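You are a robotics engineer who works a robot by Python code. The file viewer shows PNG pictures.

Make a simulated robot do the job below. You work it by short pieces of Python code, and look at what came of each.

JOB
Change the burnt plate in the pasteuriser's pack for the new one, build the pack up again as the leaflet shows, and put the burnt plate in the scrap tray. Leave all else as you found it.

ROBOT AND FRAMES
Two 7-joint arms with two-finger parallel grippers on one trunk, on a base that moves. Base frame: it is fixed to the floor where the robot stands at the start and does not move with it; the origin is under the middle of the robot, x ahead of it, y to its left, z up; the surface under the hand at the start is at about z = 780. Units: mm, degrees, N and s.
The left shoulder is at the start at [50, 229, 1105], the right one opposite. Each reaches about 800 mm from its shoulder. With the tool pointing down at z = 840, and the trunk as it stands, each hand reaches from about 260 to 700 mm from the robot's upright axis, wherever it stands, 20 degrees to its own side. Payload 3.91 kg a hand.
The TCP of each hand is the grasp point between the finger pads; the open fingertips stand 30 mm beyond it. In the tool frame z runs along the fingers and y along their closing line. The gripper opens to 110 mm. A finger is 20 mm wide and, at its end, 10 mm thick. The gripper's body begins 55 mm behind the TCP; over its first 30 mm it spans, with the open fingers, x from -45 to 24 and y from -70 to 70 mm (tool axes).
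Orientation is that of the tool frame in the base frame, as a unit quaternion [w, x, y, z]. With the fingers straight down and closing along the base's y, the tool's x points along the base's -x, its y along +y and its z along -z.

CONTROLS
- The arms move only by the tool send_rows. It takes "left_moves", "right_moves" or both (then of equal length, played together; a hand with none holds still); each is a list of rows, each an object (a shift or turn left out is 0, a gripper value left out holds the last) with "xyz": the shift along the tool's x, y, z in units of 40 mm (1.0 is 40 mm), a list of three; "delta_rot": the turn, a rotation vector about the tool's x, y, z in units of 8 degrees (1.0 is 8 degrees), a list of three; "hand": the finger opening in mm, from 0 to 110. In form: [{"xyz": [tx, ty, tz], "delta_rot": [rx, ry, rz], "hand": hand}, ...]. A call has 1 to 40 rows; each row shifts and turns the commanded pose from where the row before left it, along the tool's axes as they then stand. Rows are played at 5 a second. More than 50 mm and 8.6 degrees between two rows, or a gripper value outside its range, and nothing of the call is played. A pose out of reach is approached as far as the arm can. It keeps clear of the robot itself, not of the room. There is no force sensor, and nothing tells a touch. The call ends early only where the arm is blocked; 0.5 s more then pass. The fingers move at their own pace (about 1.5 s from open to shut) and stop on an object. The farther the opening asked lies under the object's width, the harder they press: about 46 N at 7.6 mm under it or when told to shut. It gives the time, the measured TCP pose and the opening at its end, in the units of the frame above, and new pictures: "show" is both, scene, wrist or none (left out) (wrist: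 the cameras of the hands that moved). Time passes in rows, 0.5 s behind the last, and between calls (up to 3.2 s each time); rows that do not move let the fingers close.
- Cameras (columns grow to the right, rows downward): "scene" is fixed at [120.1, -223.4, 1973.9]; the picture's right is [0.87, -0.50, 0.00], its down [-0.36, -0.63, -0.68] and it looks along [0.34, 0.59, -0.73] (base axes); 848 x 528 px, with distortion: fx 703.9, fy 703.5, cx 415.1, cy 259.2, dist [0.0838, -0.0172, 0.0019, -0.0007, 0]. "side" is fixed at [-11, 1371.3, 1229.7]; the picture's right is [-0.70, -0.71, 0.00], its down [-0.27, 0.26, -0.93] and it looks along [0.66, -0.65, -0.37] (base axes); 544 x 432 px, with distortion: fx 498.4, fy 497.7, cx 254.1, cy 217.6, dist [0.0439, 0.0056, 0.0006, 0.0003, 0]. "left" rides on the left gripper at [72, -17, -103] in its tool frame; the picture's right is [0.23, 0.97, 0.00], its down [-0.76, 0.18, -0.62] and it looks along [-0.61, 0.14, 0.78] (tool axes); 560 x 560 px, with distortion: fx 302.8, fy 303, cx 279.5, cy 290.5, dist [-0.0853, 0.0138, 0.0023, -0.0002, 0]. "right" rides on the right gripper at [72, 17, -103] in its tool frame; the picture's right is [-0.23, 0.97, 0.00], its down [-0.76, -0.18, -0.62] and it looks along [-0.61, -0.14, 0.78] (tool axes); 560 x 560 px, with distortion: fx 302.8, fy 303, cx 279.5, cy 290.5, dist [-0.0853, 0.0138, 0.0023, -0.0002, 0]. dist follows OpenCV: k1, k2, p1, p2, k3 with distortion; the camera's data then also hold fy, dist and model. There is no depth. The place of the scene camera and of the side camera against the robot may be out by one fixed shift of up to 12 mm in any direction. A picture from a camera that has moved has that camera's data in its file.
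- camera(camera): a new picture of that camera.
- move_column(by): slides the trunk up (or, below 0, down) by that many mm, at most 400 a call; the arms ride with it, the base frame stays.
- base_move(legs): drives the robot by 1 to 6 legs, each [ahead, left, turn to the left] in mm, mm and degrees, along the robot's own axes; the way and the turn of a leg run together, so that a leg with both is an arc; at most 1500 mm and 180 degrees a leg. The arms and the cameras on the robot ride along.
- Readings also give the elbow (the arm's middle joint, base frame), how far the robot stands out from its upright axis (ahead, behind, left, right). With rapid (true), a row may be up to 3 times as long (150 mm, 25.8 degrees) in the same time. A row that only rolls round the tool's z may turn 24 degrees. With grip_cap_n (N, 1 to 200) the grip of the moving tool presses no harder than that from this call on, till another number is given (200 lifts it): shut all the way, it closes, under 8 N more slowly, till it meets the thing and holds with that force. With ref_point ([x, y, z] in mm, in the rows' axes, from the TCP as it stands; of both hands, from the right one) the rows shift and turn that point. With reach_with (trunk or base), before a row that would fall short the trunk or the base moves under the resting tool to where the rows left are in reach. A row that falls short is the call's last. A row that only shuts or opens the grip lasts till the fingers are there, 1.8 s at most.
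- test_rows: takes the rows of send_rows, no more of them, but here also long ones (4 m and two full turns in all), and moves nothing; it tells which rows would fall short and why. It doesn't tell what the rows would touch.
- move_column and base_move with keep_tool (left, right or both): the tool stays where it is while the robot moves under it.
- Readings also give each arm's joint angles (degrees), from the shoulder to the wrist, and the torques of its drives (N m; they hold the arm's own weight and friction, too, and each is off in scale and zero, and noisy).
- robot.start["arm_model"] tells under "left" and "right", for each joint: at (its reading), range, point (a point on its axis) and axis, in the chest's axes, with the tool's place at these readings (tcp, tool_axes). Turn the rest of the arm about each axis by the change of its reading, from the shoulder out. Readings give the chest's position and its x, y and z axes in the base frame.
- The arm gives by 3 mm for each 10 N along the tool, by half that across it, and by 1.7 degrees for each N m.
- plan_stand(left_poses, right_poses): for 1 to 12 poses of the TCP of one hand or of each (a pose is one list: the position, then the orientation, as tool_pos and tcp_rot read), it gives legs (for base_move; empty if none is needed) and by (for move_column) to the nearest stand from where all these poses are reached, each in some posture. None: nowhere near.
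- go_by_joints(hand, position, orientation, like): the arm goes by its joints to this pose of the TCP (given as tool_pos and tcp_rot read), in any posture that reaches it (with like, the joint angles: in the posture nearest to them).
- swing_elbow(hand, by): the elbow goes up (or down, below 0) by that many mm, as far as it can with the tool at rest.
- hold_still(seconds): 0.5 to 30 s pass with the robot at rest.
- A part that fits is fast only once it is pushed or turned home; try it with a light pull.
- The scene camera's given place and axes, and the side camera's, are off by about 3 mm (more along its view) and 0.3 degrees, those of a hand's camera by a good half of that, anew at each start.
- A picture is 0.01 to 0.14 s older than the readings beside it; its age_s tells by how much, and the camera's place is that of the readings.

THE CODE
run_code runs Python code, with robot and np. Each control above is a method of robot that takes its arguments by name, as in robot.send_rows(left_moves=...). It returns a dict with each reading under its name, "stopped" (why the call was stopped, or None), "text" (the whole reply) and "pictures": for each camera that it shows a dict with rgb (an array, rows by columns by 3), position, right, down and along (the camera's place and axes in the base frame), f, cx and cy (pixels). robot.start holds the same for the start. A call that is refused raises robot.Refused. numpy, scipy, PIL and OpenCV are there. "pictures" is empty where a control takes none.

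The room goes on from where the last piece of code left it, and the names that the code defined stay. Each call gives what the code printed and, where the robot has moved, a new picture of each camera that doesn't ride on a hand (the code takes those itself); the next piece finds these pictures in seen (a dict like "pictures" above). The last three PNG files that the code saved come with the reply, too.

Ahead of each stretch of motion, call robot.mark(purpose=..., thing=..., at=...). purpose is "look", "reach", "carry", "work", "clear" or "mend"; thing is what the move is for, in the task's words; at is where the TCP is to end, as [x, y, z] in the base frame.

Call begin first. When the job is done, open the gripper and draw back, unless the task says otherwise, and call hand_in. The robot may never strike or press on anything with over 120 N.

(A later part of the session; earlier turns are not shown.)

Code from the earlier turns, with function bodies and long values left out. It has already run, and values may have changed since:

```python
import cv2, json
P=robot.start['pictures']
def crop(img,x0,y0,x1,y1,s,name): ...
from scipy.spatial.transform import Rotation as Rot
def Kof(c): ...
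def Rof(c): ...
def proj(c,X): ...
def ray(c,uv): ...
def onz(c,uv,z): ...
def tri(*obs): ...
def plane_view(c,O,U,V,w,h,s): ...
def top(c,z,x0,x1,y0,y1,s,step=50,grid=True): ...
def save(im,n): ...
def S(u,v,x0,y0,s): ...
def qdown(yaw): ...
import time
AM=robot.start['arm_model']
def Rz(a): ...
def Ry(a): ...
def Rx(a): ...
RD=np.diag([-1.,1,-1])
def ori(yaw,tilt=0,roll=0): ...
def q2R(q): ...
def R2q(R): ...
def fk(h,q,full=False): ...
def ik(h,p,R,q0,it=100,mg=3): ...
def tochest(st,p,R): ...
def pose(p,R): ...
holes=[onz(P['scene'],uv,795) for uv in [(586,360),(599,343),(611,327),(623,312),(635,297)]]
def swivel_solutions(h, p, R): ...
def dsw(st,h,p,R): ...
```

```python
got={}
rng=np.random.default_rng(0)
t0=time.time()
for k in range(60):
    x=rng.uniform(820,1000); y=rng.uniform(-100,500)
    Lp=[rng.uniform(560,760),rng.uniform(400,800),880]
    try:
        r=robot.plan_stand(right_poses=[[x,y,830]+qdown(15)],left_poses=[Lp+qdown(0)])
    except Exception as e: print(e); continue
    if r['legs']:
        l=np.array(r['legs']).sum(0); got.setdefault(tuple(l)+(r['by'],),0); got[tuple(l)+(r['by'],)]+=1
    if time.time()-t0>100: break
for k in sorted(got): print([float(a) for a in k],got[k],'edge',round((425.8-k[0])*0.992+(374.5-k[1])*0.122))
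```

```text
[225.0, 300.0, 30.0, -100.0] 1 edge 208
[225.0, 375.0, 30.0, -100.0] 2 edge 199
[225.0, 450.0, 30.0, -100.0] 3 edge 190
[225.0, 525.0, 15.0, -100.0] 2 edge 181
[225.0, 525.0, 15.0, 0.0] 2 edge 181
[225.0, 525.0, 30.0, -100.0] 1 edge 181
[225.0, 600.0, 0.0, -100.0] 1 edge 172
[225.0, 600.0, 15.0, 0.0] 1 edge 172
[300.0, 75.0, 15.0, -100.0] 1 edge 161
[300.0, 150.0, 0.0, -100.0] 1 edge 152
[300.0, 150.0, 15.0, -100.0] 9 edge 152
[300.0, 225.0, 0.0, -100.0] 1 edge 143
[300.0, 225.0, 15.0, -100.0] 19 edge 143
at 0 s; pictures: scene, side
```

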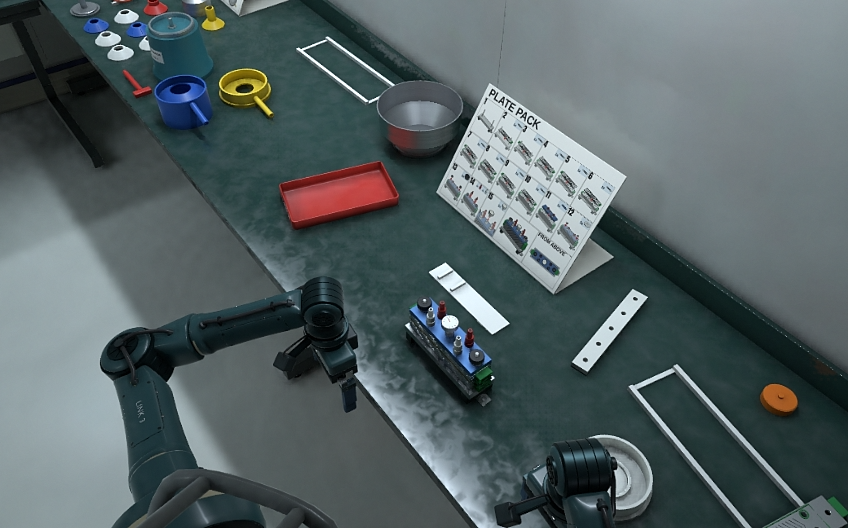

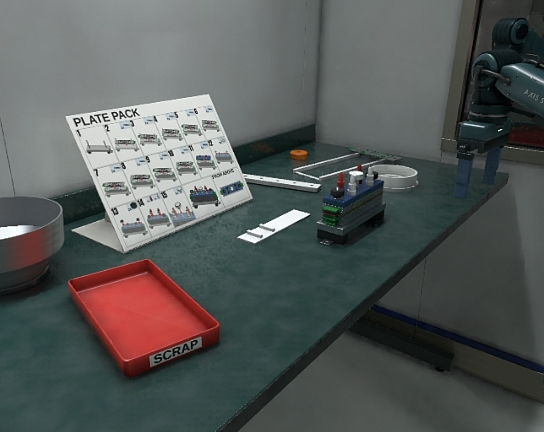

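```python
def cam(n,k=1):
    acc=None
    for i in range(k):
        r=robot.camera(camera=n); c=r['pictures'][n]
        acc=c['rgb'].astype(float) if acc is None else acc+c['rgb']
    c=dict(c); c['rgb']=np.clip(acc/k+.5,0,255).astype(np.uint8); return c
REF={'scene':cam('scene',6),'side':cam('side',6)}
robot.mark(purpose='reach',thing="the pasteuriser's plate pack",at=[694,535,1006])
r=robot.base_move(legs=[[260,333,0],[0,0,23]])
print(r['text'])
cr=cam('right'); cl=cam('left')
save(np.hstack([cl['rgb'],cr['rgb']]),'a.png')
```

```text
time: 4.9
left_tool_pos: [380.6, 879.6, 956.5]
left_tcp_rot: [0.0, -0.207, 0.978, 0.001]
left_grip_width: 109.9
left_joint angles: [-4.9, 81.6, 18.7, 115.9, 88.4, -106.0, 24.0]
left_joint torques: [6.84, 11.77, 6.6, 0.74, 0.13, 0.03, 0.06]
left_elbow: [92.5, 860.8, 1065.9]
right_tool_pos: [681.4, 555.3, 1004.2]
right_tcp_rot: [0.0, -0.207, 0.978, -0.001]
right_grip_width: 110.2
right_joint angles: [82.3, 2.9, -61.3, 76.2, 74.5, -115.2, 67.8]
right_joint torques: [18.34, -0.32, 6.66, 2.81, 0.21, -0.03, -0.15]
right_elbow: [667.8, 278.6, 1072.9]
trunk travel left (down, up): [-325.0, 178.0]
robot x, y, heading: [248.2, 340.7, 23.6]
stands out: [525.0, 295.0, 600.0, 296.0]
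chest position: [249.6, 342.9, 1104.2]
chest axes: [[0.9141, 0.4055, -0.0002], [-0.4055, 0.9141, 0.0001], [0.0003, 0.0, 1.0]]
at 5 s; pictures: scene, side, a.png
```

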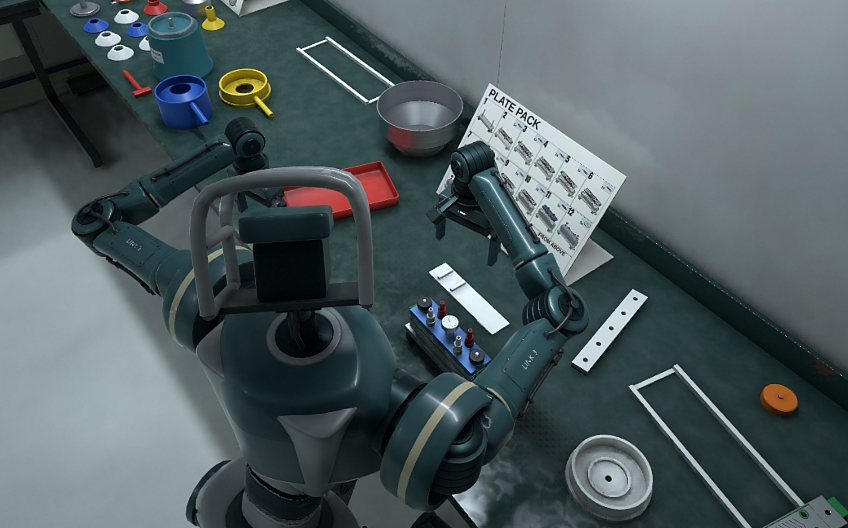

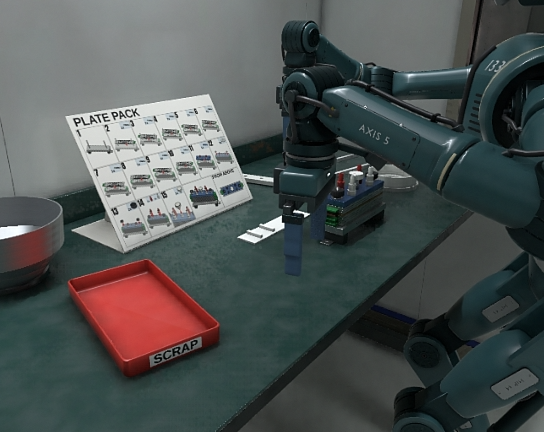

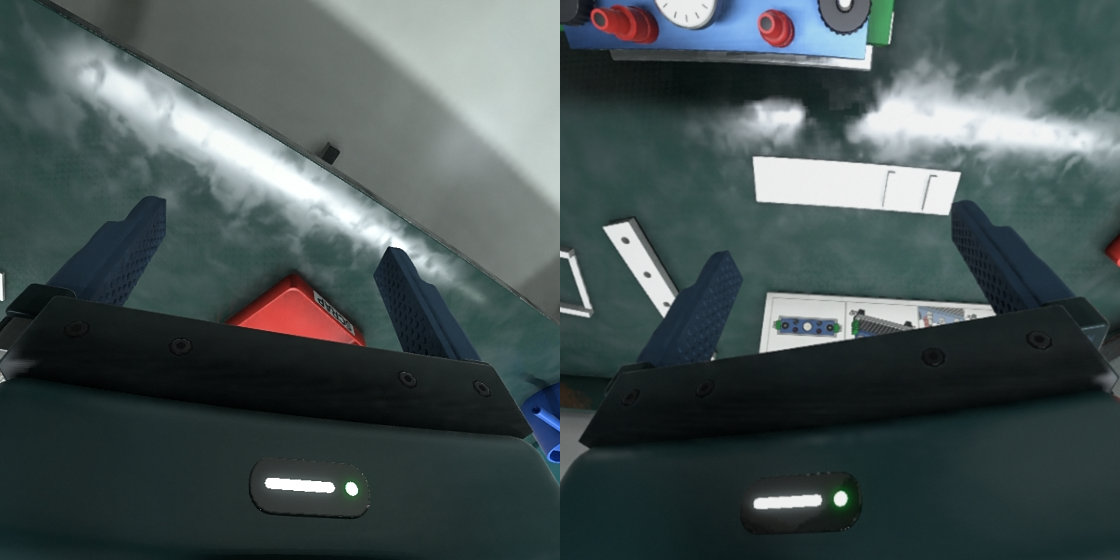

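```python
from scipy.spatial.transform import Slerp
LAST=r
def meas(h,r=None):
    r=r or LAST; return np.array(r[h+'_tool_pos'],float),q2R(r[h+'_tcp_rot'])
CMD={h:meas(h) for h in ('left','right')}
GRIP={'left':110.,'right':110.}
def stand():
    a=np.array(LAST['chest axes']); c=LAST['chest position']; return (c[0],c[1],np.degrees(np.arctan2(a[0][1],a[0][0])),c[2])
def ypr(R):
    return Rot.from_matrix(R@RD).as_euler('ZYX',degrees=True)*[1,-1,1]
def ang(Ra,Rb): return np.degrees(np.linalg.norm(Rot.from_matrix(Ra.T@Rb).as_rotvec()))
def path(start,wps,v=42,w=7.6,rnd=0,ease=True):
    """wps: list of (p,R[,hand[,v]]). returns poses list (p,R,hand)"""
    pts=[(np.array(start[0],float),start[1],start[2])]; cost=[0.]
    for wp in wps:
        p=np.array(wp[0],float); R=wp[1] if wp[1] is not None else pts[-1][1]
        g=wp[2] if len(wp)>2 and wp[2] is not None else pts[-1][2]
        vv=wp[3] if len(wp)>3 else v
        c=max(np.linalg.norm(p-pts[-1][0])/vv,ang(pts[-1][1],R)/w,1e-3)
        pts.append((p,R,g)); cost.append(cost[-1]+c)
    cost=np.array(cost); sl=Slerp(cost,Rot.from_matrix([a[1] for a in pts])); Pp=np.array([a[0] for a in pts]); G=np.array([a[2] for a in pts],float)
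    T=cost[-1]
    if ease and T>1.5:
        n=int(np.ceil(T+1.0)); wt=np.ones(n); wt[0]=wt[-1]=0.5
    else:
        n=max(1,int(np.ceil(T-1e-6))); wt=np.ones(n)
    s=np.cumsum(wt)/wt.sum()*T; s[-1]=T
    at=lambda t:np.array([np.interp(t,cost,Pp[:,i]) for i in range(3)])
    out=[]
    for t in s:
        t=min(t,T); k=min(rnd,t,T-t)
        p=np.mean([at(t+d) for d in np.linspace(-k,k,9)],0) if k>0 else at(t)
        out.append((p,sl(t).as_matrix(),float(np.interp(t,cost,G))))
    return out
def torows(start,poses,grip=True):
    p,R=start[0],start[1]; rows=[]
    for pp,RR,g in poses:
        row={'xyz':[float(a) for a in R.T@(pp-p)/40],'delta_rot':[float(a) for a in np.degrees(Rot.from_matrix(R.T@RR).as_rotvec())/8]}
        if grip: row['hand']=float(np.clip(g,0,110))
        rows.append(row); p,R=pp,RR
    return rows
def st_(h): return (CMD[h][0],CMD[h][1],GRIP[h])
def report(hs):
    for h in hs:
        p,R=meas(h); print(h,'t',LAST['time'],'pos',p,'ypr',ypr(R),'err',p-CMD[h][0],np.degrees(Rot.from_matrix(R@CMD[h][1].T).as_rotvec()).round(2).tolist(),'grip',LAST[h+'_grip_width'],'\n   q',LAST[h+'_joint angles'],'tau',LAST[h+'_joint torques'],'elb',LAST[h+'_elbow'])
def play(left=None,right=None,quiet=False,**kw):
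    global LAST
    D={h:list(ps) for h,ps in (('left',left),('right',right)) if ps}
    n=max(len(a) for a in D.values())
    for h in D: D[h]+= [D[h][-1]]*(n-len(D[h]))
    for i in range(0,n,40):
        args={h+'_moves':torows(st_(h),D[h][i:i+40]) for h in D}
        LAST=robot.send_rows(**args,**kw)
        for h in D:
            e=D[h][min(i+40,n)-1]; CMD[h]=(e[0].copy(),e[1].copy()); GRIP[h]=e[2]
        if LAST['stopped'] or 'short' in LAST['text']:
            print('STOPPED',LAST['stopped'],LAST['text']); report(D)
            for h in D: CMD[h]=meas(h)
            raise RuntimeError('stopped')
    if not quiet: report(D)
    return LAST
def test(left=None,right=None):
    for h,ps in (('left',left),('right',right)):
        if ps:
            if len(ps)>40: ps=[ps[int(round(i))] for i in np.linspace(0,len(ps)-1,40)]
            print(h,len(ps),robot.test_rows(**{h+'_moves':torows(st_(h),ps)})['text'])
def plan(h,wps,**kw): return path(st_(h),wps,**kw)
def go(h,wps,v=42,w=7.6,rnd=0,**kw): return play(**{h:plan(h,wps,v=v,w=w,rnd=rnd)},**kw)
sc,sd=REF['scene'],REF['side']
LF=[tri((sc,S(*a,420,70,5)),(sd,S(*b,60,85,6))) for a,b in [((347,65),(30,187)),((1033,532),(893,53)),((672,1121),(1157,680)),((81,608),(385,1010))]]
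print(LF); LF=np.array([a[0] for a in LF])
HC={'left':dict(p=[72,-17,-103],r=[0.23,0.97,0],d=[-0.76,0.18,-0.62],a=[-0.61,0.14,0.78]),'right':dict(p=[72,17,-103],r=[-0.23,0.97,0],d=[-0.76,-0.18,-0.62],a=[-0.61,-0.14,0.78])}
def vcam(h,p,R):
    c=dict(P[h]); k=HC[h]; c['position']=np.array(p)+R@k['p']; c['right']=R@k['r']; c['down']=R@k['d']; c['along']=R@k['a']; return c
for p,R in [([800,660,990],ori(15,50)),([800,680,985],ori(15,55)),([790,680,975],ori(20,60))]:
    print(proj(vcam('right',p,R),LF).round().tolist(),dsw(stand(),'right',p,R))
    test(right=plan('right',[(p,R)]))
```

```text
[(array([ 984.5,  930.1, 1045.1]), [2.0, 2.0]), (array([1034.,  513., 1045.]), [1.9, 1.9]), (array([886.6, 494.9, 784.5]), [1.4, 1.4]), (array([835.7, 914.9, 784. ]), [3.2, 3.2])]
[[495.0, 302.0], [141.0, 367.0], [2.0, 57.0], [552.0, -35.0]] 541.3996494327442
right 8 every row is in reach
[[476.0, 291.0], [124.0, 359.0], [-55.0, 45.0], [549.0, -68.0]] 551.8671433617219
right 9 every row is in reach
[[443.0, 282.0], [107.0, 358.0], [-115.0, 29.0], [518.0, -45.0]] 532.040950252167
right 9 every row is in reach
at 5 s; pictures: scene, side
```

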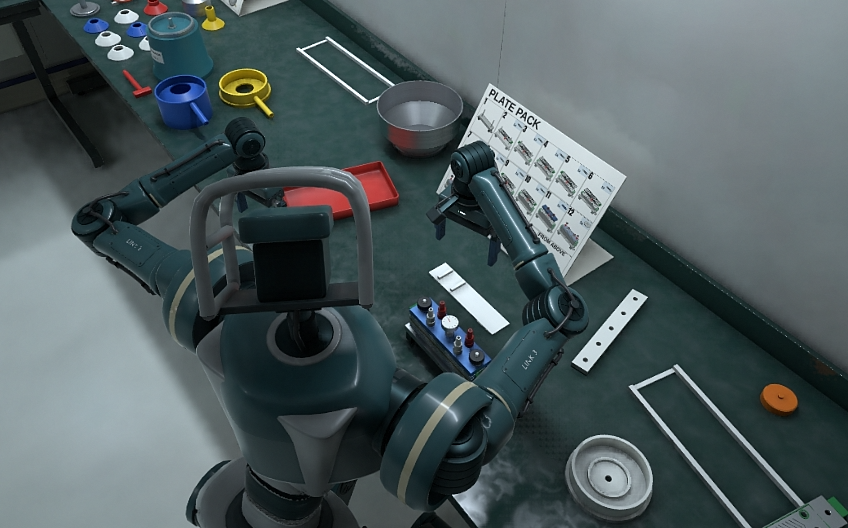

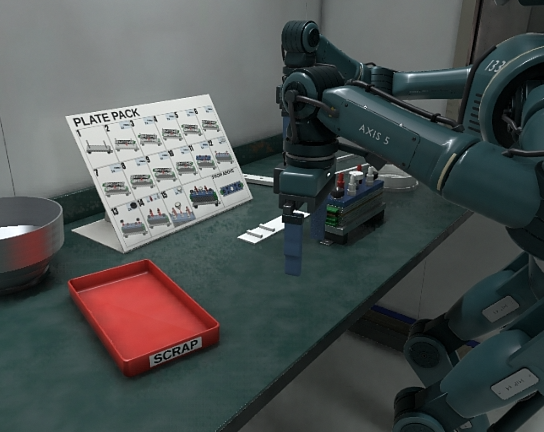

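```python
p,R=[805,705,960],ori(14,38)
print(proj(vcam('right',p,R),LF).round().tolist(),dsw(stand(),'right',p,R))
robot.mark(purpose='look',thing='the leaflet',at=p)
go('right',[(p,R)])
cLeaf=cam('right',6)
U=(LF[1]-LF[0]); W=np.linalg.norm(U); U/=W; V=LF[3]-LF[0]; V-=U*(V@U); H=np.linalg.norm(V); V/=H
save(plane_view(cLeaf,LF[0]-10*U-10*V,U,V,W+20,H+20,3.4),'a.png')
save(plane_view(cLeaf,LF[0]-10*U+195*V,U,V,240,115,6.5),'b.png')
save(cLeaf['rgb'],'c.png')
```

```text
[[493.0, 380.0], [101.0, 438.0], [-6.0, 137.0], [504.0, 52.0]] 604.4990195158188
right t 6.9 pos [804.2 704.9 961.1] ypr [13.9 38.1  0.2] err [-0.8 -0.1  1.1] [0.16, -0.09, 0.03] grip 110.2 
   q [89.8, -23.2, -88.6, 25.9, 54.8, -71.6, 64.4] tau [19.93, 0.5, 3.45, 1.16, -0.2, 0.32, -0.1] elb [583.8, 396.0, 1106.9]
at 7 s; pictures: scene, side, a.png, b.png, c.png
```

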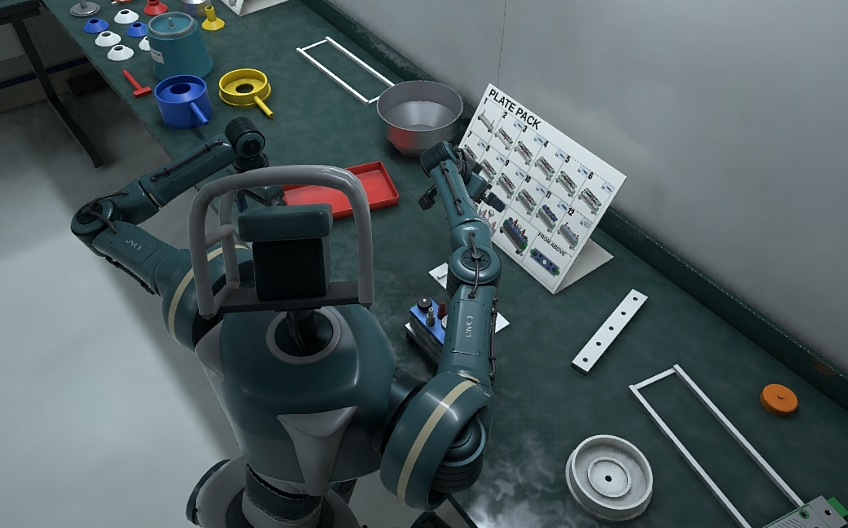

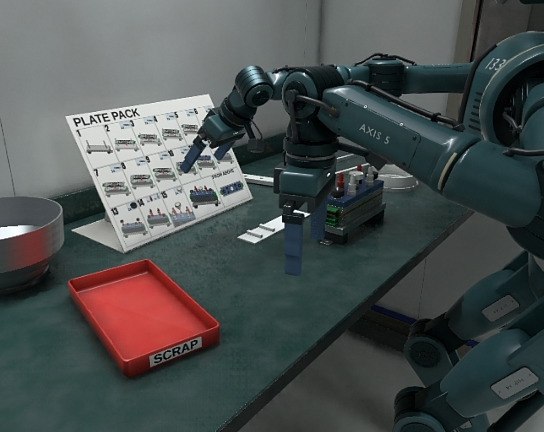

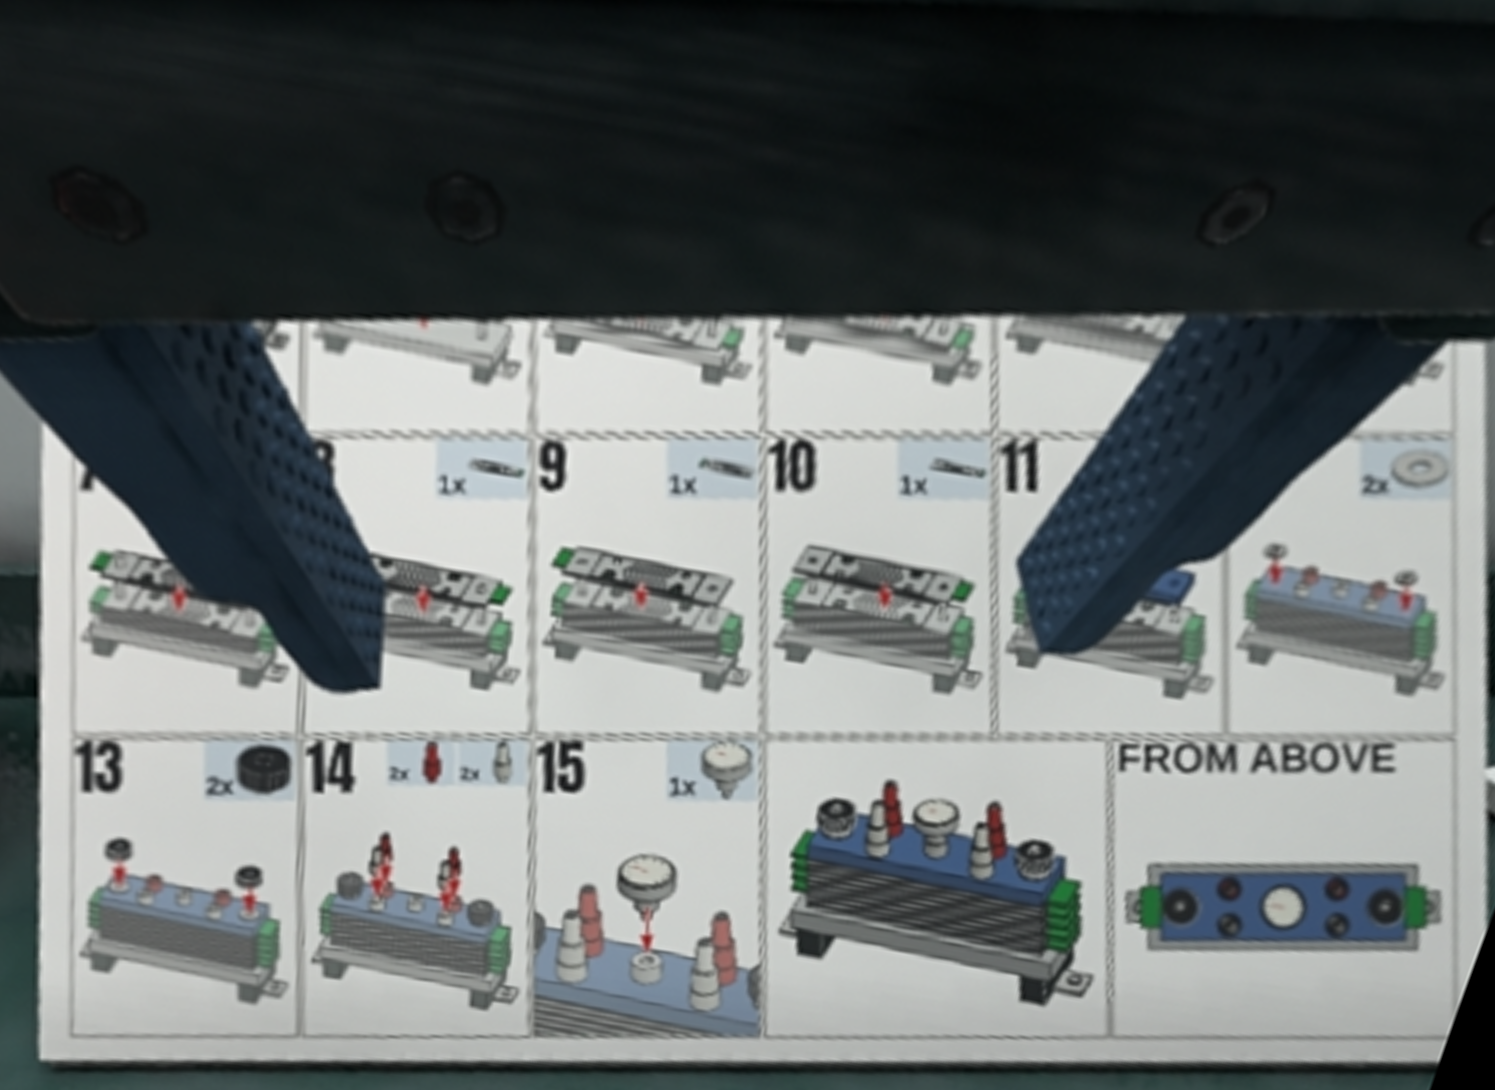

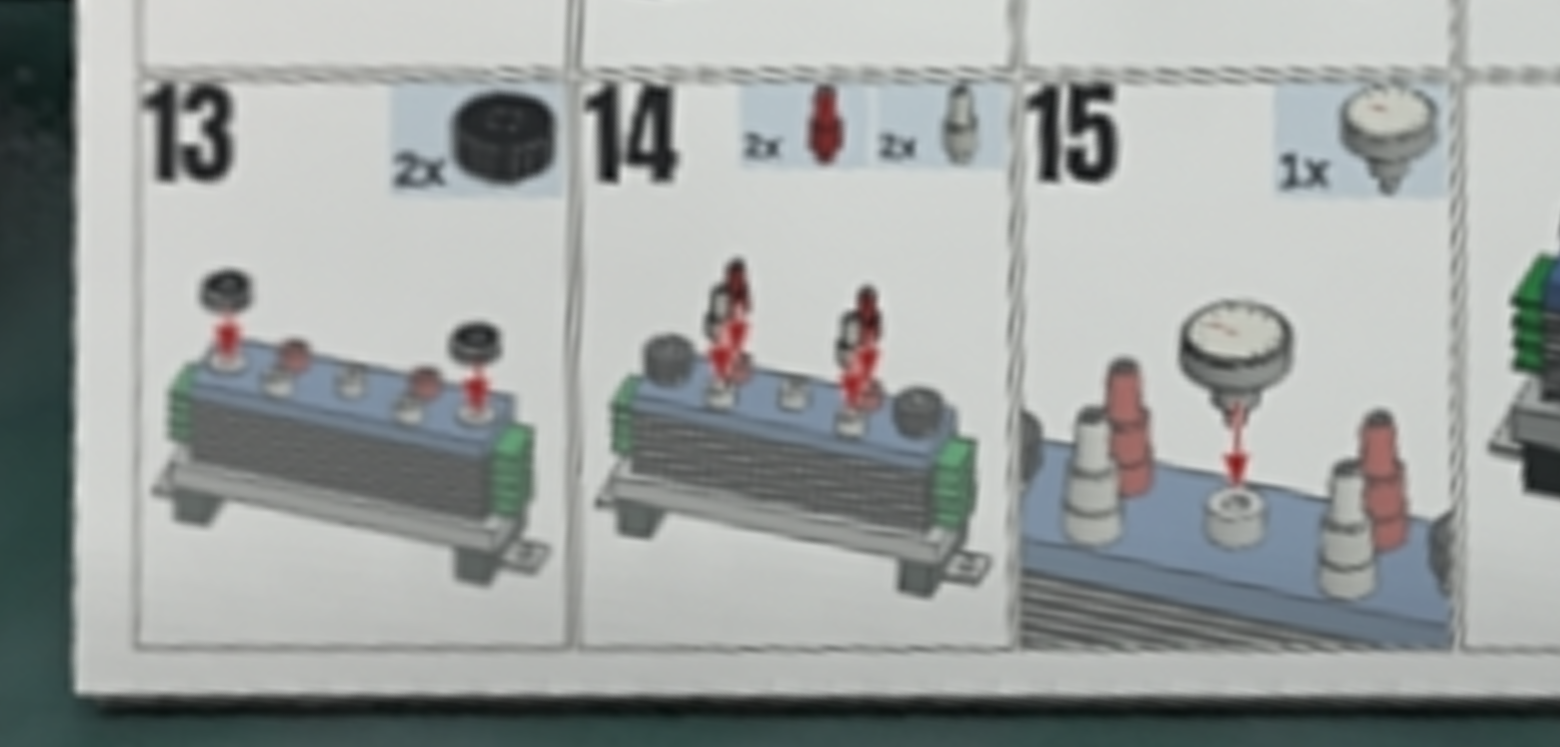

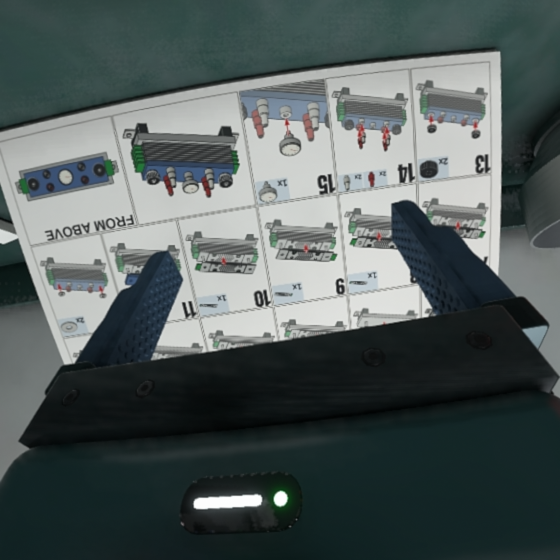

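```python
VIEWS={}
def snap(h,name,k=3):
    c=cam(h,k); c['tcp']=meas(h); c['cmd']=CMD[h]; c['hand']=h; c['grip']=LAST[h+'_grip_width']; VIEWS[name]=c; return c
cr['tcp']=(np.array(r['right_tool_pos']),q2R(r['right_tcp_rot'])); cr['hand']='right'; VIEWS['r0']=cr
def big(c,name,x0=0,y0=0,x1=560,y1=380,s=2.6,pts=None):
    im=cv2.resize(c['rgb'][y0:y1,x0:x1],None,fx=s,fy=s,interpolation=cv2.INTER_CUBIC)
    if pts is not None:
        for u,v in proj(c,pts): cv2.circle(im,(int(round((u-x0+.5)*s*8-4)),int(round((v-y0+.5)*s*8-4))),10,(255,0,255),-1,cv2.LINE_AA,3)
    save(im,name)
ps=plan('right',[([591,463,985],ori(97.3),70)])
test(right=ps)
print(min(p[0][2] for p in ps))
robot.mark(purpose='reach',thing='the dial thermometer',at=[591,463,935])
play(right=ps)
c=snap('right','r1'); big(c,'a.png')
```

```text
right 13 every row is in reach
961.0416666666666
right t 10.2 pos [589.7 463.7 986.2] ypr [97.7 -0.1 -0.1] err [-1.3  0.7  1.2] [-0.08, -0.09, 0.4] grip 69.5 
   q [93.3, 21.3, -79.6, 111.7, 97.1, -99.6, 17.6] tau [16.03, 0.94, 7.34, -0.2, 0.05, 0.05, -0.03] elb [694.6, 185.2, 1125.3]
at 10 s; pictures: scene, side, a.png
```

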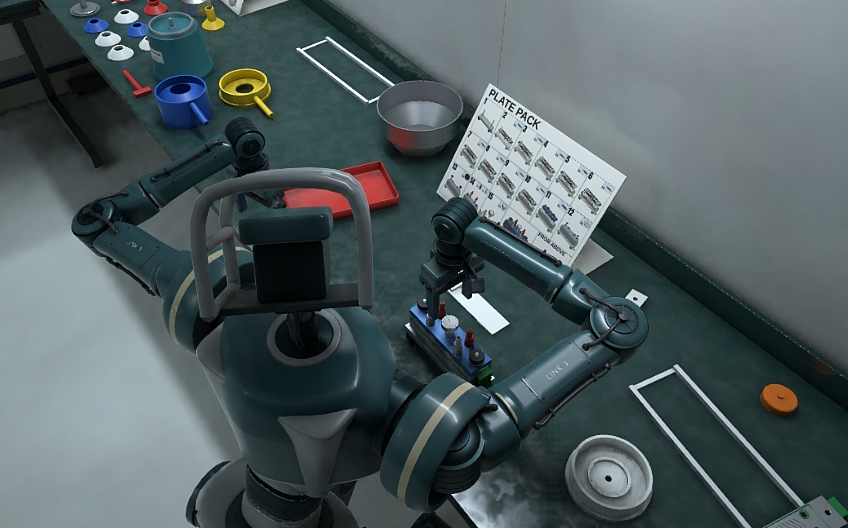

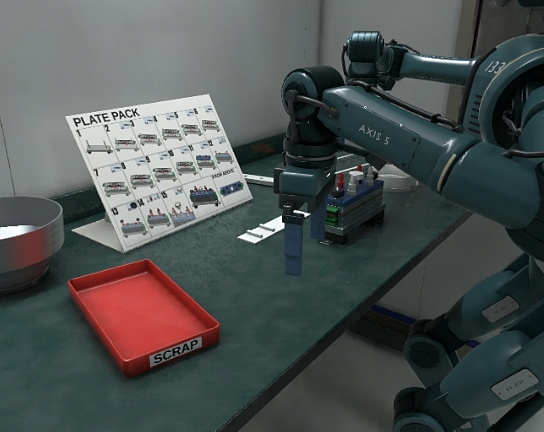

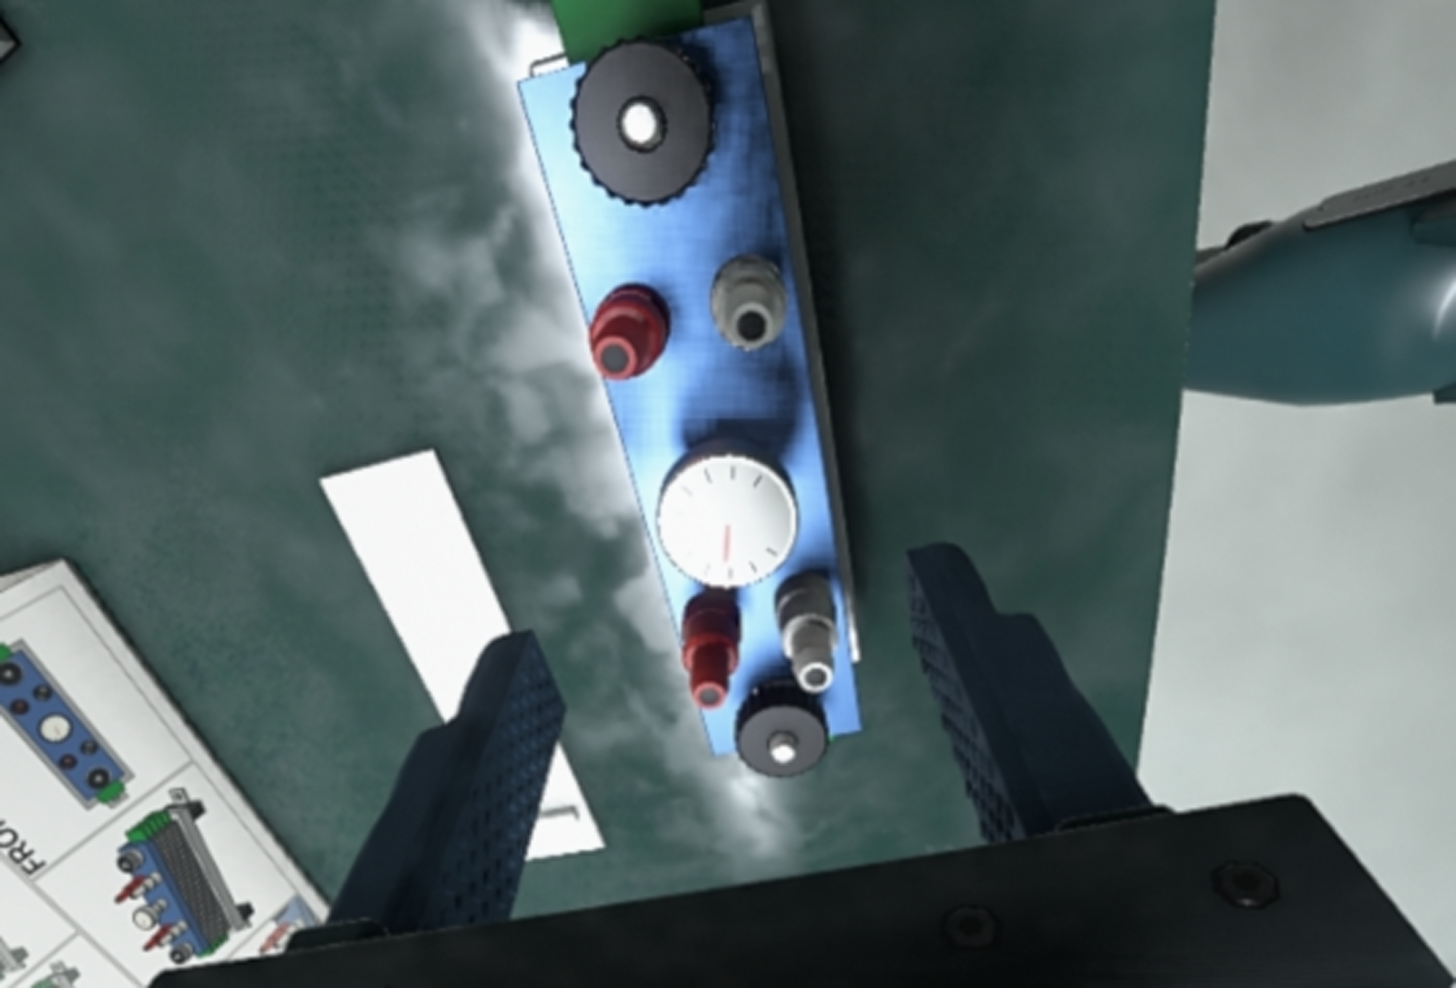

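```python
big(VIEWS['r0'],'a.png',0,0,420,340,3.6)
big(VIEWS['r1'],'b.png',150,190,450,340,5)
big(VIEWS['r1'],'c.png',180,0,350,200,6)
c=VIEWS['r1']; p,R=c['tcp']; print(R.T@(c['position']-p),(Rof(c)@R).round(4).tolist())
c=VIEWS['r0']; p,R=c['tcp']; print(R.T@(c['position']-p),(Rof(c)@R).round(4).tolist())
c=P['right']; p,R=meas('right',robot.start); print(R.T@(c['position']-p),(Rof(c)@R).round(4).tolist())
c=P['left']; p,R=meas('left',robot.start); print(R.T@(c['position']-p),(Rof(c)@R).round(4).tolist())
rr=robot.camera(camera='right'); print(rr['text']); print(rr['pictures']['right']['position'],VIEWS['r1']['position'])
```

```text
[  73.9   17.5 -102.4] [[-0.2287, 0.9734, -0.0014], [-0.761, -0.1797, -0.6234], [-0.6072, -0.1414, 0.7819]]
[  73.8   15.5 -104.1] [[-0.2277, 0.9738, -0.0027], [-0.7609, -0.1796, -0.6235], [-0.6075, -0.1399, 0.7819]]
[  73.5   16.3 -102.6] [[-0.2287, 0.9736, -0.0021], [-0.7622, -0.1803, -0.6216], [-0.6057, -0.1405, 0.7832]]
[  71.5  -15.8 -103.6] [[0.2273, 0.9738, 0.0012], [-0.7593, 0.178, -0.6258], [-0.6097, 0.1414, 0.7799]]
taken
[ 582.1  388.3 1088.7] [ 582.1  388.3 1088.7]
at 10 s; pictures: a.png, b.png, c.png
```

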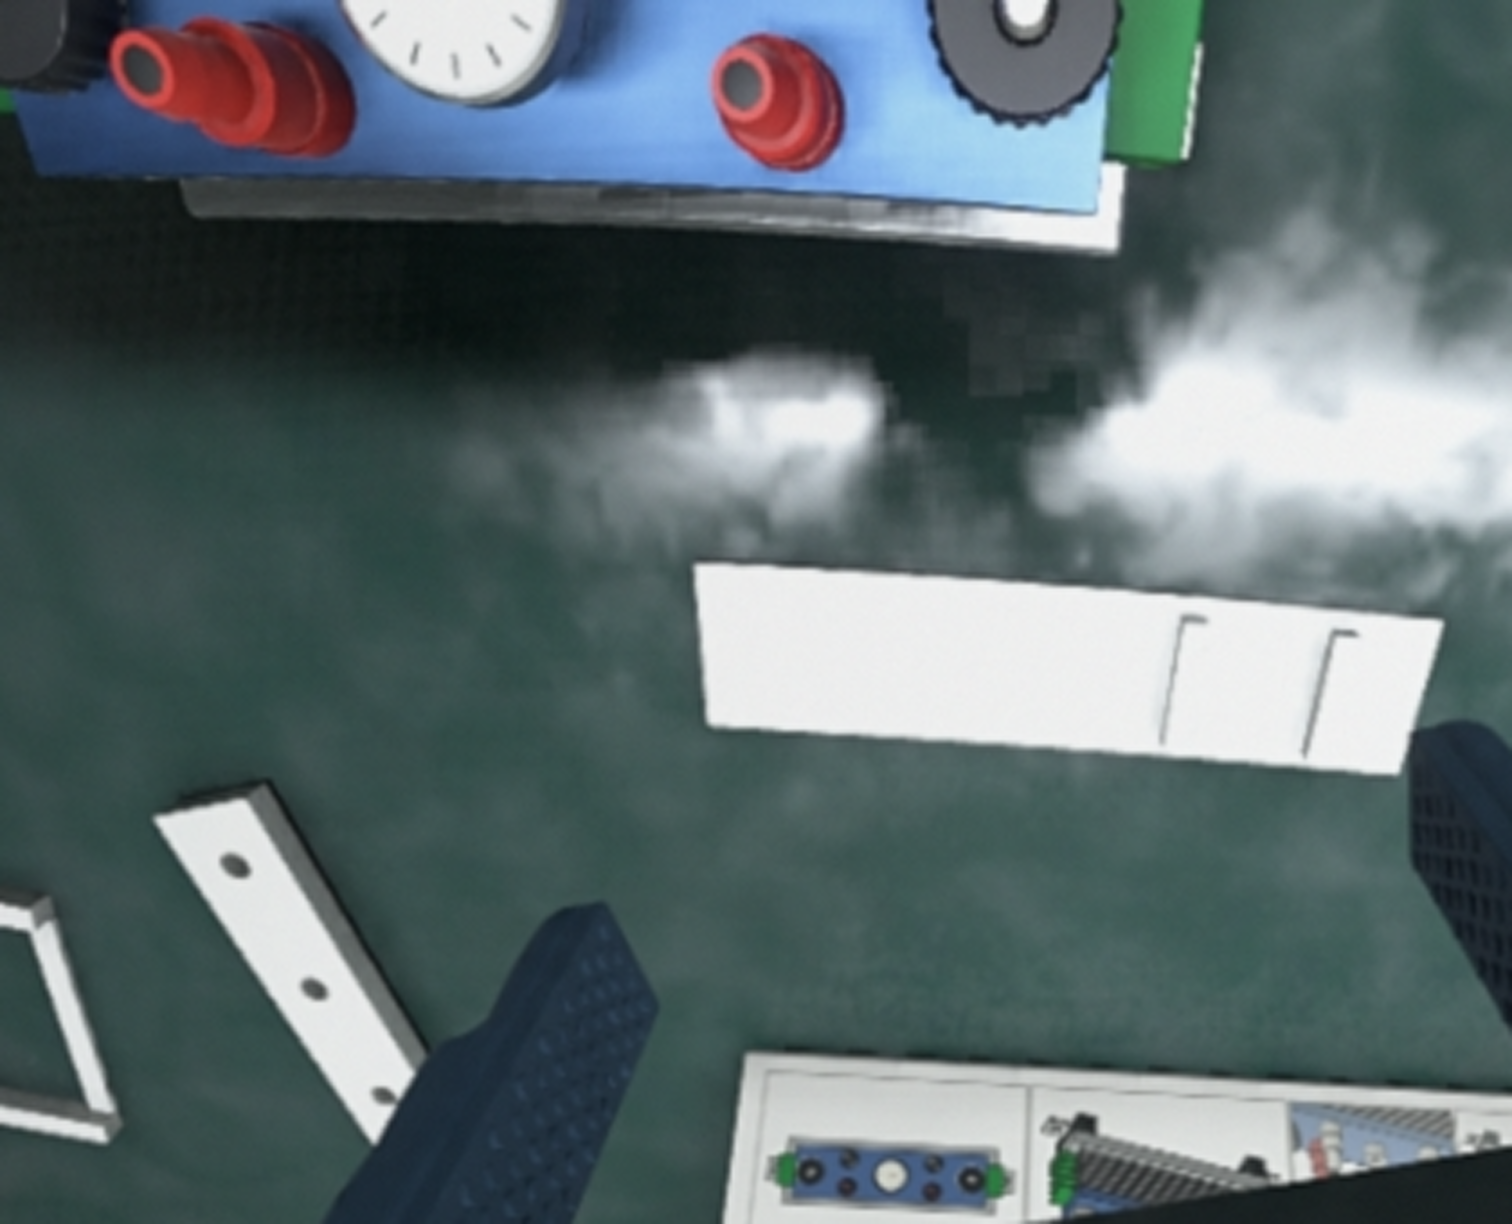

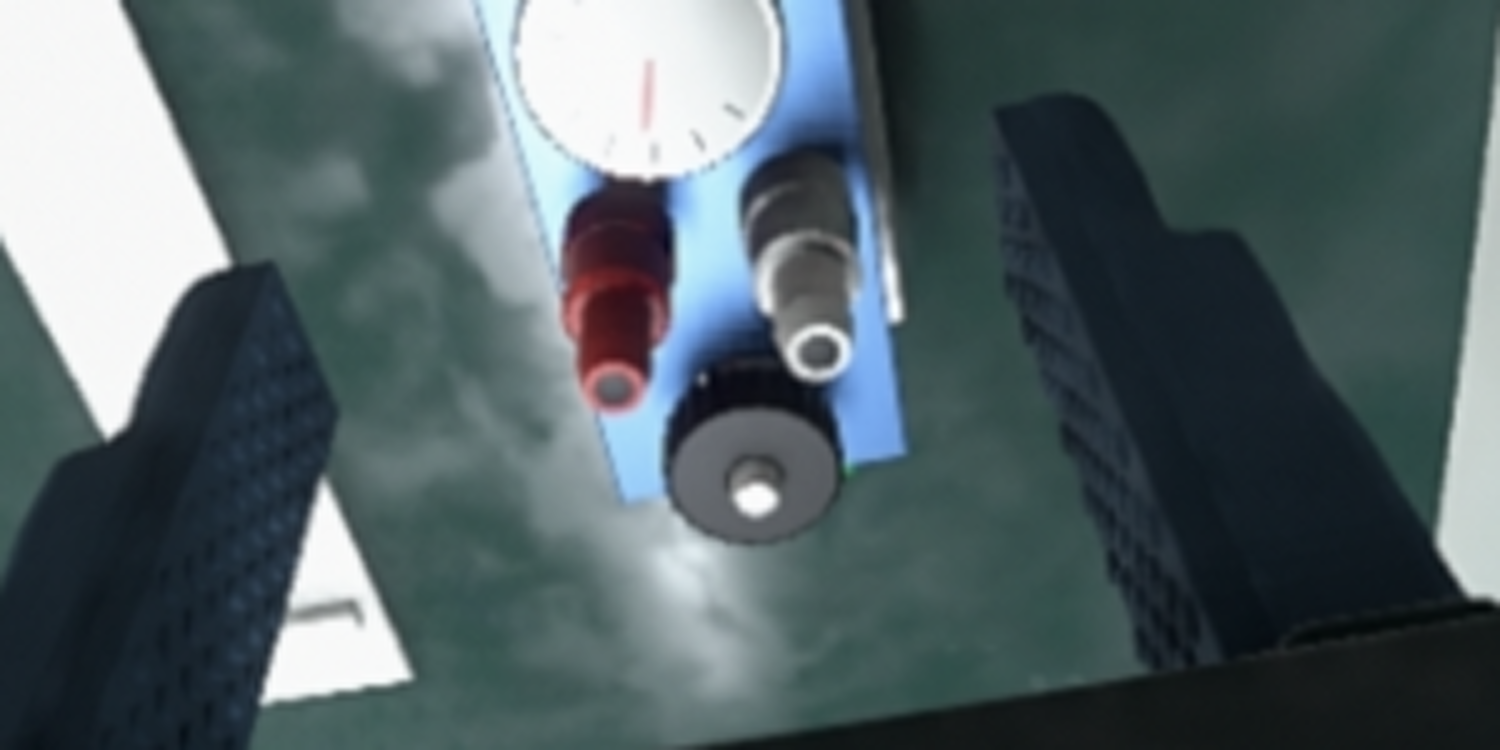

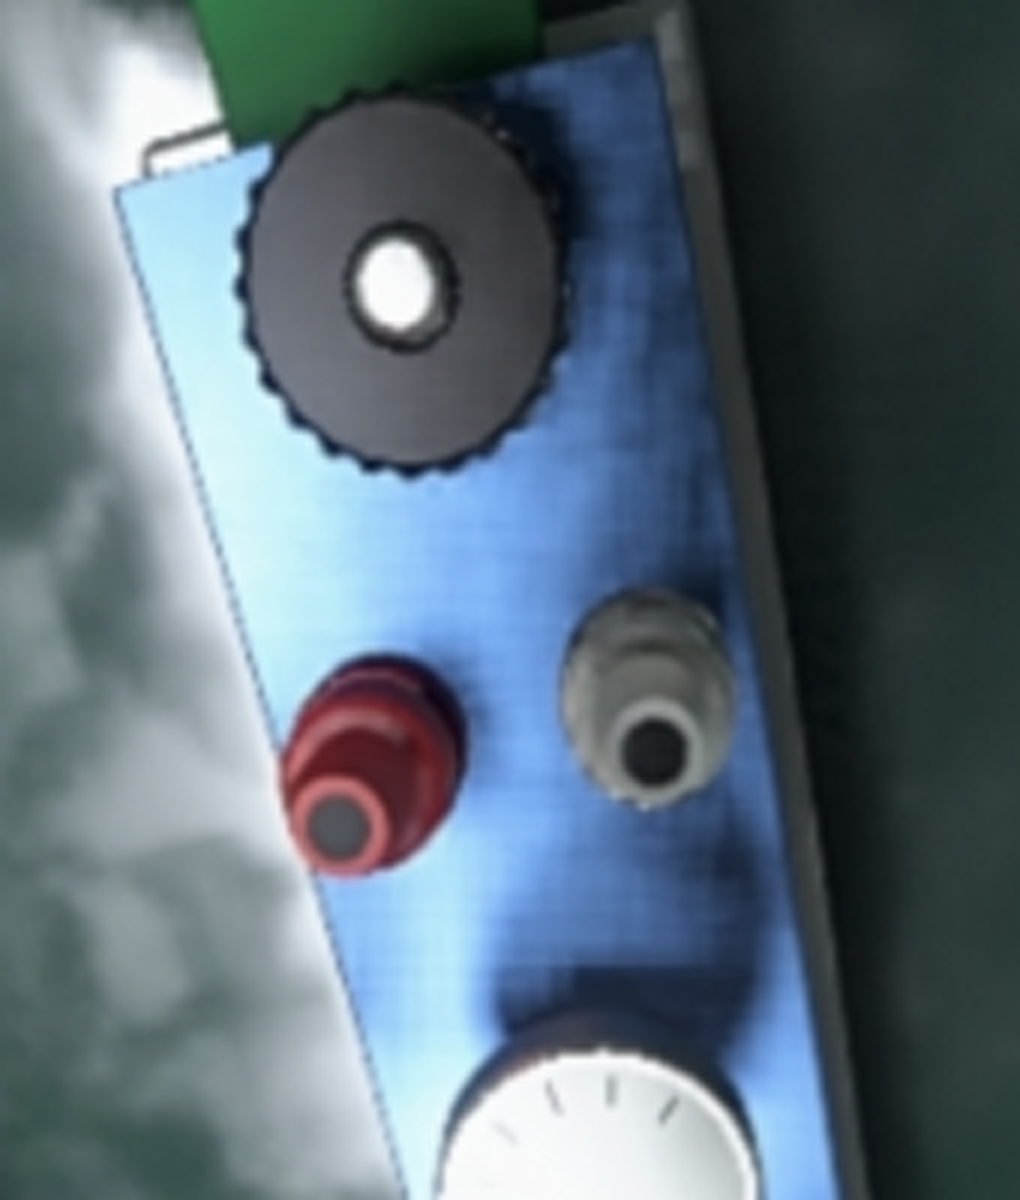

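```python
from scipy.optimize import least_squares
np.set_printoptions(precision=2,suppress=True,linewidth=160)
c=dict(P['right']); c['tcp']=meas('right',robot.start); c['hand']='right'; VIEWS['rs']=c
c=dict(P['left']); c['tcp']=meas('left',robot.start); c['hand']='left'; VIEWS['ls']=c
cl['tcp']=meas('left',r); cl['hand']='left'; VIEWS['l0']=cl
cLeaf['tcp']=(np.array([804.2,704.9,961.1]),ori(13.9,38.1,0.2)); cLeaf['hand']='right'; VIEWS['rleaf']=cLeaf
VIEWS['scene']=REF['scene']; VIEWS['side']=REF['side']
def orth(M):
    u,s,vt=np.linalg.svd(M); return u@vt
def mount_given(h):
    vs=[c for c in VIEWS.values() if c.get('hand')==h]
    t=np.array([c['tcp'][1].T@(c['position']-c['tcp'][0]) for c in vs]); M=orth(np.mean([Rof(c)@c['tcp'][1] for c in vs],0))
    return t.mean(0),M,t.std(0),len(vs)
MG={h:mount_given(h) for h in('left','right')}; print(MG)
def toolpose(c):
    t,M=MG[c['hand']][:2]; R=orth(Rof(c)).T@M; return np.array(c['position'])-R@t,R
OBS=[]   # (view,name,uv,sigma)
def add(view,x0,y0,s,d,sig=0.4):
    for n,uv in d.items(): OBS.append((view,n,np.array(S(uv[0],uv[1],x0,y0,s)),sig))
add('r1',180,0,6,dict(studR=(396,283),redR=(339,825),whR=(655,752),cFR=(114,189),cNR=(652,37)))
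add('r1',150,190,5,dict(studL=(756,496),redL=(614,386),whL=(817,351),cFL=(624,504),cNL=(907,454),sNL=(415,680),dial=(650,57)))
add('r1',0,0,2.6,dict(sNR=(434,449),sFR=(320,480)))
add('r0',0,0,3.6,dict(redR=(141,69),redL=(741,81),cFL=(1096,212),cFR=(38,176),sNR=(693,563),sFR=(706,725),sNL=(1444,620),sFL=(1399,774),h1=(235,865),h2=(314,989),h3=(383,1096)))
add('scene',380,240,6,dict(studL=(267,360),studR=(583,682),dial=(421,490),redL=(373,373),redR=(541,538),whL=(305,413),whR=(470,586),cNL=(178,418),cNR=(548,805),cFR=(670,716),sNL=(293,193),sFL=(392,133),sNR=(675,568),sFR=(781,499)),0.5)
add('side',220,140,6,dict(studL=(704,286),dial=(817,197),redL=(729,200),redR=(837,150),cNL=(745,375),cNR=(980,247),cFL=(617,350),sNL=(207,622),sFL=(104,585),sNR=(543,443),sFR=(445,416),h1=(552,271),h2=(447,256),h3=(346,243),h4=(250,230)),0.6)
# holder holes in the scene picture: dark blobs
g=REF['scene']['rgb'].mean(2)
for i,(u,v) in enumerate([(586,360),(599,343),(611,327),(623,312),(635,297)]):
    w=np.clip(170-g[v-3:v+4,u-3:u+4],0,None); yy,xx=np.mgrid[v-3:v+4,u-3:u+4]; OBS.append(('scene','h%d'%(i+1),np.array([(w*xx).sum()/w.sum(),(w*yy).sum()/w.sum()]),0.3)); print(OBS[-1])
FOBS=[('right',110.0,1,-1,S(605,902,0,0,3.6)),('right',110.0,-1,-1,S(658,1005,0,0,3.6)),('right',110.0,1,1,S(1413,732,0,0,3.6)),('right',110.0,-1,1,S(1412,860,0,0,3.6)),
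      ('right',69.8,1,-1,S(273,262,150,190,5)),('right',69.8,-1,-1,S(340,413,150,190,5)),('right',69.8,1,1,S(993,108,150,190,5)),
      ('left',110.,1,-1,S(332,397,0,0,2)),('left',110.,-1,-1,S(332,466,0,0,2)),('left',110.,1,1,S(778,492,0,0,2)),('left',110.,-1,1,S(746,553,0,0,2))]
PAR=dict(px=[591.],py=[463.],pyaw=[7.3],su=[81.],sz=[896.],nu=[42.],nv=[13.5],nz=[917.],dz=[911.],cu=[95.],cv=[27.],cz=[873.],
         hx=[829.],hy=[319.],hyaw=[21.],hp=[53.],hz=[795.],fin=[10.,0.,30.],right=[0.]*6,left=[0.]*6,scene=[0.]*6,side=[0.]*6)
def PK(u,v,z,Q=None):
    Q=Q or PAR; a=np.radians(Q['pyaw'][0]); return np.array([Q['px'][0]-u*np.sin(a)+v*np.cos(a),Q['py'][0]+u*np.cos(a)+v*np.sin(a),z])
def toPK(p):
    a=np.radians(PAR['pyaw'][0]); d=np.array(p[:2])-[PAR['px'][0],PAR['py'][0]]; return np.array([-d[0]*np.sin(a)+d[1]*np.cos(a),d[0]*np.cos(a)+d[1]*np.sin(a),p[2]])
def LM(n,Q=None):
    Q=Q or PAR; g=lambda k:Q[k][0]; sg=1 if n[-1]=='L' else -1
    if n[:4]=='stud': return PK(sg*g('su'),0,g('sz'),Q)
    if n in('redL','redR'): return PK(sg*g('nu'),g('nv'),g('nz'),Q)
    if n in('whL','whR'): return PK(sg*g('nu'),-g('nv'),g('nz'),Q)
    if n=='dial': return PK(0,0,g('dz'),Q)
    if n in('cFL','cFR','cNL','cNR'): return PK(sg*g('cu'),(1 if n[1]=='F' else -1)*g('cv'),g('cz'),Q)
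    if n in('h1','h2','h3','h4','h5'):
        k=int(n[1])-1; a=np.radians(g('hyaw')); return np.array([g('hx')+k*g('hp')*np.cos(a),g('hy')+k*g('hp')*np.sin(a),g('hz')])
    return np.array(Q['L'+n])
for n,X in dict(sNL=[681,691,783],sFL=[729,697,783],sNR=[707,472,783],sFR=[756,478,783]).items(): PAR['L'+n]=list(map(float,X))
def mkcam(c,pos,Rc):
    d=dict(c); d['position']=pos; d['right'],d['down'],d['along']=Rc; return d
def mount_true(h,Q=None):
    Q=Q or PAR; t,M=MG[h][:2]; e=np.array(Q[h]); return t+e[:3],M@Rot.from_rotvec(np.radians(e[3:])).as_matrix()
def CC(name,Q=None):
    Q=Q or PAR; c=VIEWS[name] if isinstance(name,str) else name
    if 'hand' in c:
        p,R=toolpose(c)
        if isinstance(name,str) and 'V'+name in Q:
            e=np.array(Q['V'+name]); p=p+e[:3]; R=Rot.from_rotvec(np.radians(e[3:])).as_matrix()@R
        t,M=mount_true(c['hand'],Q); return mkcam(c,p+R@t,M@R.T)
    k='scene' if c['rgb'].shape[1]==848 else 'side'; e=np.array(Q[k])
    return mkcam(c,c['position']+e[:3],orth(Rof(c))@Rot.from_rotvec(np.radians(e[3:])).as_matrix())
def tcam(h,Q=None): t,M=mount_true(h,Q); return mkcam(P[h],t,M)
VS=(0.35,0.06)
def BA(verbose=True):
    global PAR
    for v in {o[0] for o in OBS}:
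        if 'hand' in VIEWS[v] and 'V'+v not in PAR: PAR['V'+v]=[0.]*6
    keys=list(PAR); x0=np.concatenate([PAR[k] for k in keys]); idx=np.cumsum([0]+[len(PAR[k]) for k in keys])
    un=lambda x:{k:x[idx[i]:idx[i+1]] for i,k in enumerate(keys)}
    vs=sorted({o[0] for o in OBS}); byv={v:[o for o in OBS if o[0]==v] for v in vs}
    def res(x,detail=False):
        Q=un(x); out=[]; det=[]
        for v in vs:
            e=proj(CC(v,Q),[LM(o[1],Q) for o in byv[v]])-[o[2] for o in byv[v]]
            out.append((e/np.array([o[3] for o in byv[v]])[:,None]).ravel()); det+=[(v,o[1],a) for o,a in zip(byv[v],e)]
        tc={h:tcam(h,Q) for h in('left','right')}
        for h,w,sx,sy,uv in FOBS:
            f=Q['fin']; e=proj(tc[h],[sx*f[0],sy*(w/2+f[1]),f[2]])[0]-uv; out.append(e/0.7); det.append((h,'fin',e))
        out.append((Q['fin']-[10,0,30])/[1,.7,.7])
        for h in('left','right'): out.append(Q[h]/[1.5,1.5,1.5,.2,.2,.2])
        for h in('scene','side'): out.append(Q[h]/[7,7,7,.3,.3,.3])
        for k in keys:
            if k[0]=='V': out.append(Q[k]/([VS[0]]*3+[VS[1]]*3))
        return det if detail else np.concatenate(out)
    s=least_squares(res,x0,loss='soft_l1',f_scale=2); PAR=un(s.x); sd=un(np.sqrt(np.diag(np.linalg.pinv(s.jac.T@s.jac))))
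    if verbose:
        for k in keys: print(k,PAR[k],'+-',sd[k] if k[0]!='V' else '')
        print('cost',s.cost,len(s.fun)); print([(a,b,e.round(1).tolist()) for a,b,e in res(s.x,True) if np.linalg.norm(e)>0.8])
BA()
```

```text
{'left': (array([  71.56,  -16.7 , -103.71]), array([[ 0.23,  0.97,  0.  ],
       [-0.76,  0.18, -0.62],
       [-0.61,  0.14,  0.78]]), array([0.05, 0.9 , 0.15]), 2), 'right': (array([  73.42,   16.27, -102.64]), array([[-0.23,  0.97, -0.  ],
       [-0.76, -0.18, -0.62],
       [-0.61, -0.14,  0.78]]), array([0.53, 0.76, 0.96]), 4)}
('scene', 'h1', array([584.86, 359.41]), 0.3)
('scene', 'h2', array([598.02, 343.34]), 0.3)
('scene', 'h3', array([610.72, 327.84]), 0.3)
('scene', 'h4', array([622.91, 312.98]), 0.3)
('scene', 'h5', array([634.79, 298.33]), 0.3)
px [587.99] +- [0.35]
py [458.75] +- [0.4]
pyaw [6.94] +- [0.12]
su [80.04] +- [0.32]
sz [898.2] +- [1.1]
nu [41.89] +- [0.16]
nv [13.89] +- [0.11]
nz [918.31] +- [0.95]
dz [911.52] +- [1.1]
cu [94.85] +- [0.33]
cv [25.65] +- [0.14]
cz [874.48] +- [1.08]
hx [822.48] +- [0.98]
hy [317.5] +- [0.89]
hyaw [20.05] +- [0.23]
hp [51.71] +- [0.29]
hz [795.17] +- [1.56]
fin [ 9.49  0.77 30.  ] +- [0.13 0.26 0.62]
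right [-0.46  1.04  0.36 -0.   -0.17  0.08] +- [0.45 0.34 0.78 0.1  0.09 0.11]
left [ 0.87  0.5  -0.36 -0.05 -0.02  0.13] +- [0.61 0.59 0.84 0.18 0.19 0.16]
scene [ 1.31  1.1  -3.63  0.08 -0.16  0.02] +- [3.57 3.72 4.78 0.14 0.14 0.14]
side [-0.95 -2.15  3.38  0.01 -0.16  0.09] +- [3.56 4.83 3.43 0.18 0.18 0.16]
LsNL [677.2  686.47 782.45] +- [0.72 1.09 1.73]
LsFL [726.18 692.   783.55] +- [0.95 1.14 1.9 ]
LsNR [702.86 467.73 783.41] +- [0.61 0.49 1.59]
LsFR [751.41 473.4  784.76] +- [0.77 0.52 1.62]
Vr0 [-0.07  0.12 -0.17  0.02  0.01 -0.02] +- 
Vr1 [ 0.07 -0.12  0.17 -0.01 -0.02  0.01] +- 
cost 16.25788810261836 179
[('scene', 'cNR', [-0.4, -0.7]), ('side', 'cFL', [-0.1, -0.8]), ('left', 'fin', [-0.3, 0.7]), ('left', 'fin', [0.6, -1.0])]
at 10 s; pictures: none, as the robot has not moved
```

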